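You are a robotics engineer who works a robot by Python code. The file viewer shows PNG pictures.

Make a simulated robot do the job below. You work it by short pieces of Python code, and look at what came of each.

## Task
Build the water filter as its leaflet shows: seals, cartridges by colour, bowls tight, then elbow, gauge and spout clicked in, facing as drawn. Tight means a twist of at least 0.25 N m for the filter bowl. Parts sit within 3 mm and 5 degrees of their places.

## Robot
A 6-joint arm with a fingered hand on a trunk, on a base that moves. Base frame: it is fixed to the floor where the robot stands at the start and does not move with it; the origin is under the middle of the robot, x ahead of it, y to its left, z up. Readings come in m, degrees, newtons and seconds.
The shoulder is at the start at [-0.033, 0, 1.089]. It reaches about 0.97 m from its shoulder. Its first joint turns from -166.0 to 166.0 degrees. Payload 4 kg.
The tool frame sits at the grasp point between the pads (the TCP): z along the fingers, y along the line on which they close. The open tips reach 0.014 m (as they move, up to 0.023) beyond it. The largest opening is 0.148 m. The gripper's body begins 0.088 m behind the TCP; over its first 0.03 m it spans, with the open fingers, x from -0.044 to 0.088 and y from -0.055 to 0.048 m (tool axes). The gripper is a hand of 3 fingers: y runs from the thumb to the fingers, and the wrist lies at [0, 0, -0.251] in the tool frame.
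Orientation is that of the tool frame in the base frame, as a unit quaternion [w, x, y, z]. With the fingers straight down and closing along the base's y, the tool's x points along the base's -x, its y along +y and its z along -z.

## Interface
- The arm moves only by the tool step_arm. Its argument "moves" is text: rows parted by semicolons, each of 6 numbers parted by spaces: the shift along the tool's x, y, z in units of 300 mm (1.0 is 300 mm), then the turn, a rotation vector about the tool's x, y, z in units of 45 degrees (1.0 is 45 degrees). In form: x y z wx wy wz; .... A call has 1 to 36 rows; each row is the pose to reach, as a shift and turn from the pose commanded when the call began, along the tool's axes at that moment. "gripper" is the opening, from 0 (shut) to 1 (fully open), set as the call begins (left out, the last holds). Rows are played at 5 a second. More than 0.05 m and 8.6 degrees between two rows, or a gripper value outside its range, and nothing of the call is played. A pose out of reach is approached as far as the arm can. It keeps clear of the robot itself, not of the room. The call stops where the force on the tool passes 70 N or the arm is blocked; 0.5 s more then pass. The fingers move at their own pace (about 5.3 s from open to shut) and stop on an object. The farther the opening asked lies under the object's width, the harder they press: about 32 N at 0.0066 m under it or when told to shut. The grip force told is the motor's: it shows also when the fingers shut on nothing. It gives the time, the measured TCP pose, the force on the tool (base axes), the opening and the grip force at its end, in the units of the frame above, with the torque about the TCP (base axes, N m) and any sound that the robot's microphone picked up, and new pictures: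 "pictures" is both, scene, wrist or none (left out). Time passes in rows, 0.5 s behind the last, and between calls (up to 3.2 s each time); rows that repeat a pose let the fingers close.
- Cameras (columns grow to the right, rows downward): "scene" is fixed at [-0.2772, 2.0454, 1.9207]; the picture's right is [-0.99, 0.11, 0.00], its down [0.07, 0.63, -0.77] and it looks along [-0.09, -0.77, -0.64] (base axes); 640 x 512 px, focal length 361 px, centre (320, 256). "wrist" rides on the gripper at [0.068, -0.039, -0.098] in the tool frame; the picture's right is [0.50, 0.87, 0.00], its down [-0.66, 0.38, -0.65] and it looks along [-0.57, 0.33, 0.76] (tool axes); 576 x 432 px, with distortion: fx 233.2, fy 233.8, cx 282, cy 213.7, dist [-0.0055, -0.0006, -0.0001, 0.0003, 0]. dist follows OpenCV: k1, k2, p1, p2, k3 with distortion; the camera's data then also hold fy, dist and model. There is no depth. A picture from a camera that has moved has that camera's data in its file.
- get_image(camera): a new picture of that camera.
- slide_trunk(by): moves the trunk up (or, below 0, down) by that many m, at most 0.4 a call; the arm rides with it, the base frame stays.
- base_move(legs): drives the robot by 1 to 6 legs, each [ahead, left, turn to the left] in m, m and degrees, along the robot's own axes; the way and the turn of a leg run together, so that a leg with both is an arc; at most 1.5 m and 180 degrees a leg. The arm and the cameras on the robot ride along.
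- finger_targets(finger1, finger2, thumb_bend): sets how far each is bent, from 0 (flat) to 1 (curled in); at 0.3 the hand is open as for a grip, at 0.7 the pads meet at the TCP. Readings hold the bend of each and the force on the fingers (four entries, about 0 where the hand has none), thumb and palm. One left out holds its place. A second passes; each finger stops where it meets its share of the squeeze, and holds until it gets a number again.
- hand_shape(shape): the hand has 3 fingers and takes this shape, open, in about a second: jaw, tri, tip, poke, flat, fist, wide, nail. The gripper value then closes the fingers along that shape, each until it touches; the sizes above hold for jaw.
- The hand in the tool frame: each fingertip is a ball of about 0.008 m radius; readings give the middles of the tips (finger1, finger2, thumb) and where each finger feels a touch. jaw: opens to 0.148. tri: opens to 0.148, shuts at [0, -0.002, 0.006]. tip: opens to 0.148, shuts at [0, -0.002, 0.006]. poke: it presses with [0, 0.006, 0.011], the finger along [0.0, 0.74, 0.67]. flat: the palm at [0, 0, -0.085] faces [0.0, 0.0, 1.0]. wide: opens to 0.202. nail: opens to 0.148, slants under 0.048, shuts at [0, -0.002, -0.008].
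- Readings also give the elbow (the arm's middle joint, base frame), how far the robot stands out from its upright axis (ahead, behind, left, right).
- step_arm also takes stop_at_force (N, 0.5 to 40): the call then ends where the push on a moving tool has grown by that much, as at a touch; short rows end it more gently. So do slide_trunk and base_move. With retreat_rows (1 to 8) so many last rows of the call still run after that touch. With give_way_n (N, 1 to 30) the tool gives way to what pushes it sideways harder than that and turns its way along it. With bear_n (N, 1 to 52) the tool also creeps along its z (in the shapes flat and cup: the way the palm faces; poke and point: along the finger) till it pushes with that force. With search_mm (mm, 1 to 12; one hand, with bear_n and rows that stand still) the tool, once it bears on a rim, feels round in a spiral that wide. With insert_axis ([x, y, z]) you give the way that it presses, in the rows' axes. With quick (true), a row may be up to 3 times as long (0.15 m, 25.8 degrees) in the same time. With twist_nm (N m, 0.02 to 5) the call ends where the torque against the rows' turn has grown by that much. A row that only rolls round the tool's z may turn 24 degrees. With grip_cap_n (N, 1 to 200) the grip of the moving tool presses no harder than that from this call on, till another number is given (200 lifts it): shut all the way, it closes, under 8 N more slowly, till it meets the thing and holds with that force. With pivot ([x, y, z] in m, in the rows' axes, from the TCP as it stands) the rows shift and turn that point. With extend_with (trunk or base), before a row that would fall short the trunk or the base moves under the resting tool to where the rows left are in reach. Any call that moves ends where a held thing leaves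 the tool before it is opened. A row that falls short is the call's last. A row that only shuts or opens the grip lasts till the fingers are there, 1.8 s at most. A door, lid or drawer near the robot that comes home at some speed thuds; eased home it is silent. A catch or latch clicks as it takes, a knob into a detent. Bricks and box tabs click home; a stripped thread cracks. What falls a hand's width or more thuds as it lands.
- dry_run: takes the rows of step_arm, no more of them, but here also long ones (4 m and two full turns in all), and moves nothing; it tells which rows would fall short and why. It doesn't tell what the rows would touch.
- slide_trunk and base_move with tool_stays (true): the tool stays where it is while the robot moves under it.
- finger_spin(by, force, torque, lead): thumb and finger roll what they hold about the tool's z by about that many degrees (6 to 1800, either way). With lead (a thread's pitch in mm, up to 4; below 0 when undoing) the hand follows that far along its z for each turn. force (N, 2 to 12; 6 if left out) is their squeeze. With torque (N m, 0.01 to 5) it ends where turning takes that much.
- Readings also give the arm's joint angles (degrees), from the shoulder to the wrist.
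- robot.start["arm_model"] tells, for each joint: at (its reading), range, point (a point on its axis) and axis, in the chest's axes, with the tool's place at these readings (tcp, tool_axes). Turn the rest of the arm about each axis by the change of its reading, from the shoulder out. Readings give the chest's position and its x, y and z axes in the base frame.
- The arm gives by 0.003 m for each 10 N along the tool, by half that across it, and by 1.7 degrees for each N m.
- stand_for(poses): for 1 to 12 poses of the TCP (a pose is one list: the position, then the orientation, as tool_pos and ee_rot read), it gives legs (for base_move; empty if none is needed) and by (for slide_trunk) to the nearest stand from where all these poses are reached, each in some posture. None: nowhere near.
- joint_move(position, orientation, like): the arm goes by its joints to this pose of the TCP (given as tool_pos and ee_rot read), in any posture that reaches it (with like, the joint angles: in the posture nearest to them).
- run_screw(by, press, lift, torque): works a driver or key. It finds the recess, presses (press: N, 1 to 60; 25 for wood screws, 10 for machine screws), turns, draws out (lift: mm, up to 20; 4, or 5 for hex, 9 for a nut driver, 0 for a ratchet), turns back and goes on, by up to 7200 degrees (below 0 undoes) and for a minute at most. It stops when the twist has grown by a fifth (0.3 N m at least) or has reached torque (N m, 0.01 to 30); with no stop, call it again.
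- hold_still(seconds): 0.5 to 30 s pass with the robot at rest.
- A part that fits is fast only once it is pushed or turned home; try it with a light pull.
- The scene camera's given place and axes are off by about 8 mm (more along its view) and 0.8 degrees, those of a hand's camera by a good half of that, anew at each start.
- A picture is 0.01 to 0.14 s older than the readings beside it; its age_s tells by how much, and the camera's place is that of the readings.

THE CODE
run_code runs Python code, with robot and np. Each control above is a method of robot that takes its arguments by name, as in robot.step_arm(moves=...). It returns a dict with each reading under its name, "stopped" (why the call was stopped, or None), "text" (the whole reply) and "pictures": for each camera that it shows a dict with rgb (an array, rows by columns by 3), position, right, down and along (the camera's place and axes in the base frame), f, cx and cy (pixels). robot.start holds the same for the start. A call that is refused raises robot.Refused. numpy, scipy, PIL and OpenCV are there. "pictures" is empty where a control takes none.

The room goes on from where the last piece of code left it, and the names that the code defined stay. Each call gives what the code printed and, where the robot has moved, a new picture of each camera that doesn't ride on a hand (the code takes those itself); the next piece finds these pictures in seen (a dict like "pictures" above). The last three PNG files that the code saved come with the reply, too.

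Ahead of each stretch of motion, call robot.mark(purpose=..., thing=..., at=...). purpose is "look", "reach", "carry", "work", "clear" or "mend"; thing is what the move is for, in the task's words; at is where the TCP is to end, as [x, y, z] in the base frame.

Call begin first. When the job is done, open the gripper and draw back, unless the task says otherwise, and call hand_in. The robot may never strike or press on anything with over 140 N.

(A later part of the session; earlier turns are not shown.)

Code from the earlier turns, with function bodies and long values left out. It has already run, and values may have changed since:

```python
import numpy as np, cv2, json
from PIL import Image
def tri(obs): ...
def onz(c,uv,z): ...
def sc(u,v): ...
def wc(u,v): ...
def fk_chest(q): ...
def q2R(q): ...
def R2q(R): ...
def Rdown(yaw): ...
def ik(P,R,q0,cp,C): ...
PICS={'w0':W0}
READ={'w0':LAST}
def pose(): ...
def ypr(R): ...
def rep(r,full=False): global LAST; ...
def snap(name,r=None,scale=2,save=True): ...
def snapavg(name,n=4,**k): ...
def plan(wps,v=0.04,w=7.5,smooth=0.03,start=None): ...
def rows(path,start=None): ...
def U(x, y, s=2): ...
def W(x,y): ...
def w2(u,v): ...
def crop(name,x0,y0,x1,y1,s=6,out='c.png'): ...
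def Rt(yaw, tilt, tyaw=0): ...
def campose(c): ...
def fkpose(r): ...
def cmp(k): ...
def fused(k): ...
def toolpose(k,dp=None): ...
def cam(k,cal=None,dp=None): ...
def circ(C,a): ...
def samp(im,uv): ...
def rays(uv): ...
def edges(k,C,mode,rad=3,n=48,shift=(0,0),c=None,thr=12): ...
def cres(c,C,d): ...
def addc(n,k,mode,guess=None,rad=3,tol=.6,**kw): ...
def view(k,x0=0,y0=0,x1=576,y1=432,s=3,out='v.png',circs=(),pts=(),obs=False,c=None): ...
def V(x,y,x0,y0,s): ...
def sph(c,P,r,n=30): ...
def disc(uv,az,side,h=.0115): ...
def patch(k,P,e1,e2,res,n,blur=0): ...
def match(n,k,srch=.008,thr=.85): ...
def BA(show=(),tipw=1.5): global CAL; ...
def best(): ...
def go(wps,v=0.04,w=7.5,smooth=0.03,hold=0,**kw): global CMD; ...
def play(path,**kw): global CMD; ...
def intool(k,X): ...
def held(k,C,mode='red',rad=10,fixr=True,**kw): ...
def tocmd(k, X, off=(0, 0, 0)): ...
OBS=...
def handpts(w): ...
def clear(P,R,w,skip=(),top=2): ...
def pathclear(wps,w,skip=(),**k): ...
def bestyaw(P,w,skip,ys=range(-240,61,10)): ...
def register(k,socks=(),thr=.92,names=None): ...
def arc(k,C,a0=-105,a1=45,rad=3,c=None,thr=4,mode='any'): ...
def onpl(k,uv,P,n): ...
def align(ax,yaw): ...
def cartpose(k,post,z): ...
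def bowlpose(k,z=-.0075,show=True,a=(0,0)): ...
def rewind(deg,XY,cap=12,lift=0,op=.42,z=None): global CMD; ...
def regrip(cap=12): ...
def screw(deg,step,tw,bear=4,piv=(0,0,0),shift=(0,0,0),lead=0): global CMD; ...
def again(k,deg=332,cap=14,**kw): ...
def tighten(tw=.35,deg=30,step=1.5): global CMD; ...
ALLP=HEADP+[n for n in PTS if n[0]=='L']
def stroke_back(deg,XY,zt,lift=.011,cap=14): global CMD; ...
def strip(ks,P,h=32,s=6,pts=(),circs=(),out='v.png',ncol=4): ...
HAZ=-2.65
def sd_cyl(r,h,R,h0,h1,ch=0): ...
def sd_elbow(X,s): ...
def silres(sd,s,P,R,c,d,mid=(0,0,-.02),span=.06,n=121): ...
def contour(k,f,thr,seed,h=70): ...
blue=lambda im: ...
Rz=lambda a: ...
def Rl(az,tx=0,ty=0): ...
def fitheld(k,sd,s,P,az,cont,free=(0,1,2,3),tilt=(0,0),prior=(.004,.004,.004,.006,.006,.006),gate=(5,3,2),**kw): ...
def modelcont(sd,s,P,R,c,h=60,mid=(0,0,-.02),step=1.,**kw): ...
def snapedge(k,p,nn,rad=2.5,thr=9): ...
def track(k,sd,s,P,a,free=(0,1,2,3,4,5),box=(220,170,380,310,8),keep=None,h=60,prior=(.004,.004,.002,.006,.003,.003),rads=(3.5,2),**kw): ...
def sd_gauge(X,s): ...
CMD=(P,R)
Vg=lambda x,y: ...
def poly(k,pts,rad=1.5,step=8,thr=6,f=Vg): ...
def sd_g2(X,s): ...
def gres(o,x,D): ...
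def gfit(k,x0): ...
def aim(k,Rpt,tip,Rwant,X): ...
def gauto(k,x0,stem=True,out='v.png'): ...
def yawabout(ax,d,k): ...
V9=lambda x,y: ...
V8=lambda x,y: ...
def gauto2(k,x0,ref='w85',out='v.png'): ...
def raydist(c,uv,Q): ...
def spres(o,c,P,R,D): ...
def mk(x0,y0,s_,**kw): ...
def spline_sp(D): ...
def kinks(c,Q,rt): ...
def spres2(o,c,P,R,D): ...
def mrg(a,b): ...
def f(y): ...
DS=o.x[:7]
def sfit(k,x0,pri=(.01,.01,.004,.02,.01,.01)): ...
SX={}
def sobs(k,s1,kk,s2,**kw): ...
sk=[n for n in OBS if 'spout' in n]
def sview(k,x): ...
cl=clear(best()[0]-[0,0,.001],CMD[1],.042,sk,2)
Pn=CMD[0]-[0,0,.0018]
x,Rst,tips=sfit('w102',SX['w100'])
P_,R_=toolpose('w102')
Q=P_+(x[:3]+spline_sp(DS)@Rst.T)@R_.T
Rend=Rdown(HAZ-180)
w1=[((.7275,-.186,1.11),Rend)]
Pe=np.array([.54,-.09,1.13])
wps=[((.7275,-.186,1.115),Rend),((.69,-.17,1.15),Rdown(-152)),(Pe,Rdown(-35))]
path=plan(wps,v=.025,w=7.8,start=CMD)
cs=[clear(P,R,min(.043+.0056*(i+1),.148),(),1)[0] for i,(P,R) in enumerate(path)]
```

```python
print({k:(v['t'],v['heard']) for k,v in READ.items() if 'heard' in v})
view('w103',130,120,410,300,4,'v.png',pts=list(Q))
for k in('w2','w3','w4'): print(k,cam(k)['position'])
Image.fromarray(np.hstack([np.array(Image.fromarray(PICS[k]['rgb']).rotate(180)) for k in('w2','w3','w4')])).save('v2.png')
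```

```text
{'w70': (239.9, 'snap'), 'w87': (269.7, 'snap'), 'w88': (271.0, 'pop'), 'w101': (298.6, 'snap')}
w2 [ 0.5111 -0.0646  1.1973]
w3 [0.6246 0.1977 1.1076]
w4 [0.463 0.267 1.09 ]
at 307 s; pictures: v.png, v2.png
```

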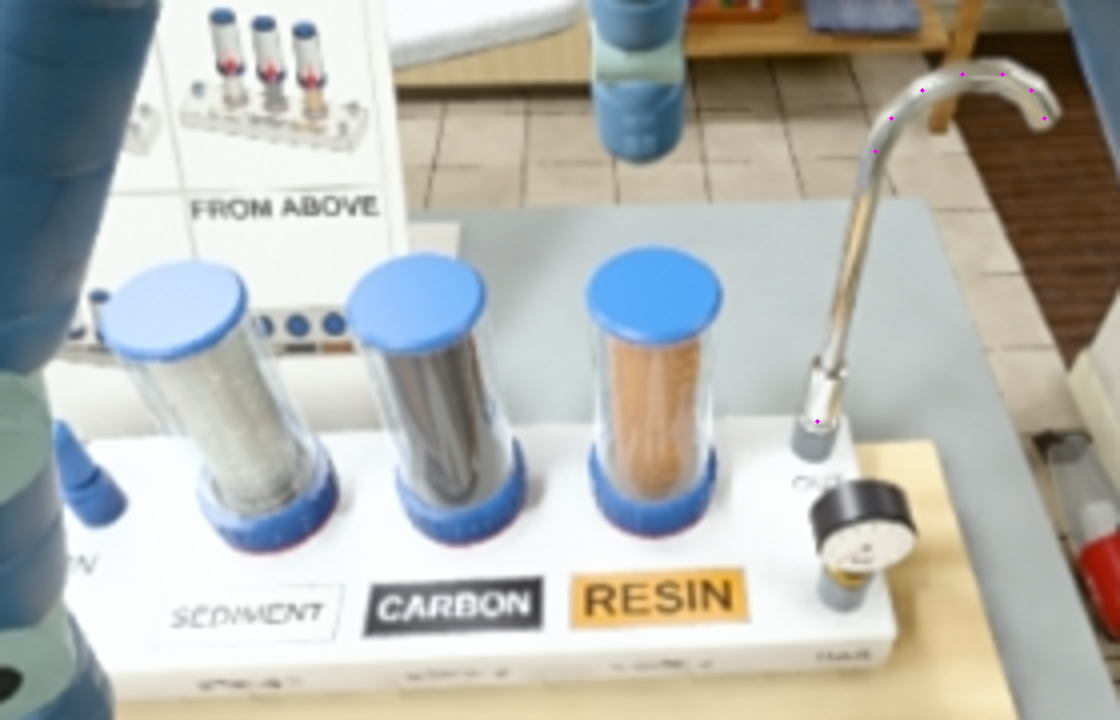

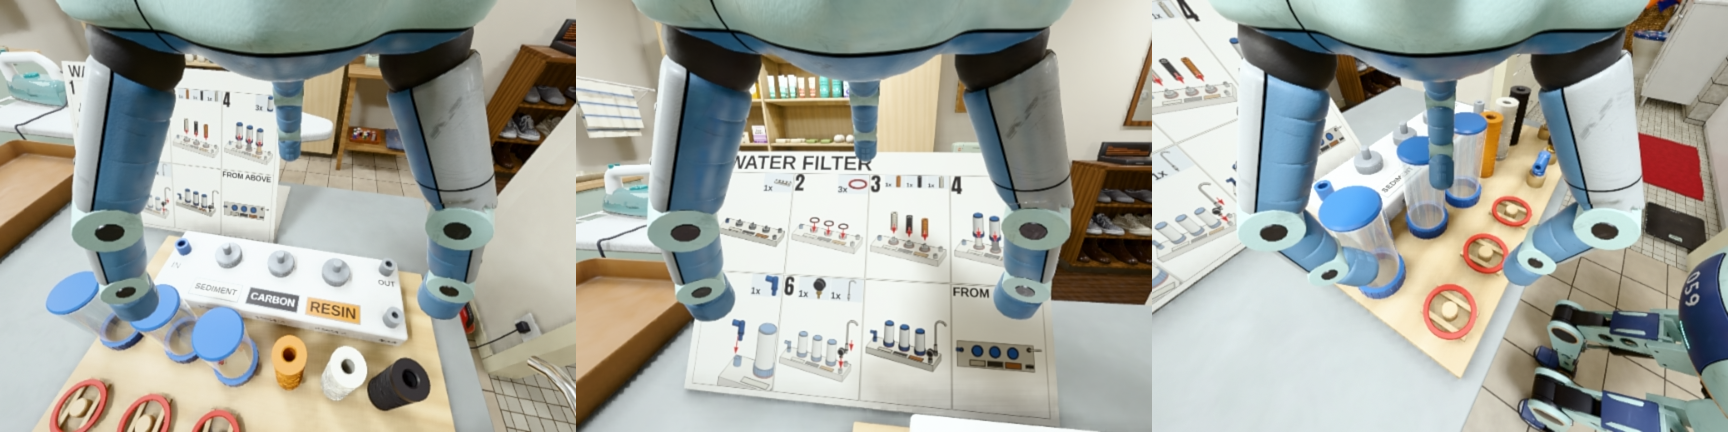

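Request:
hand_in()

```text
Handed in.
```

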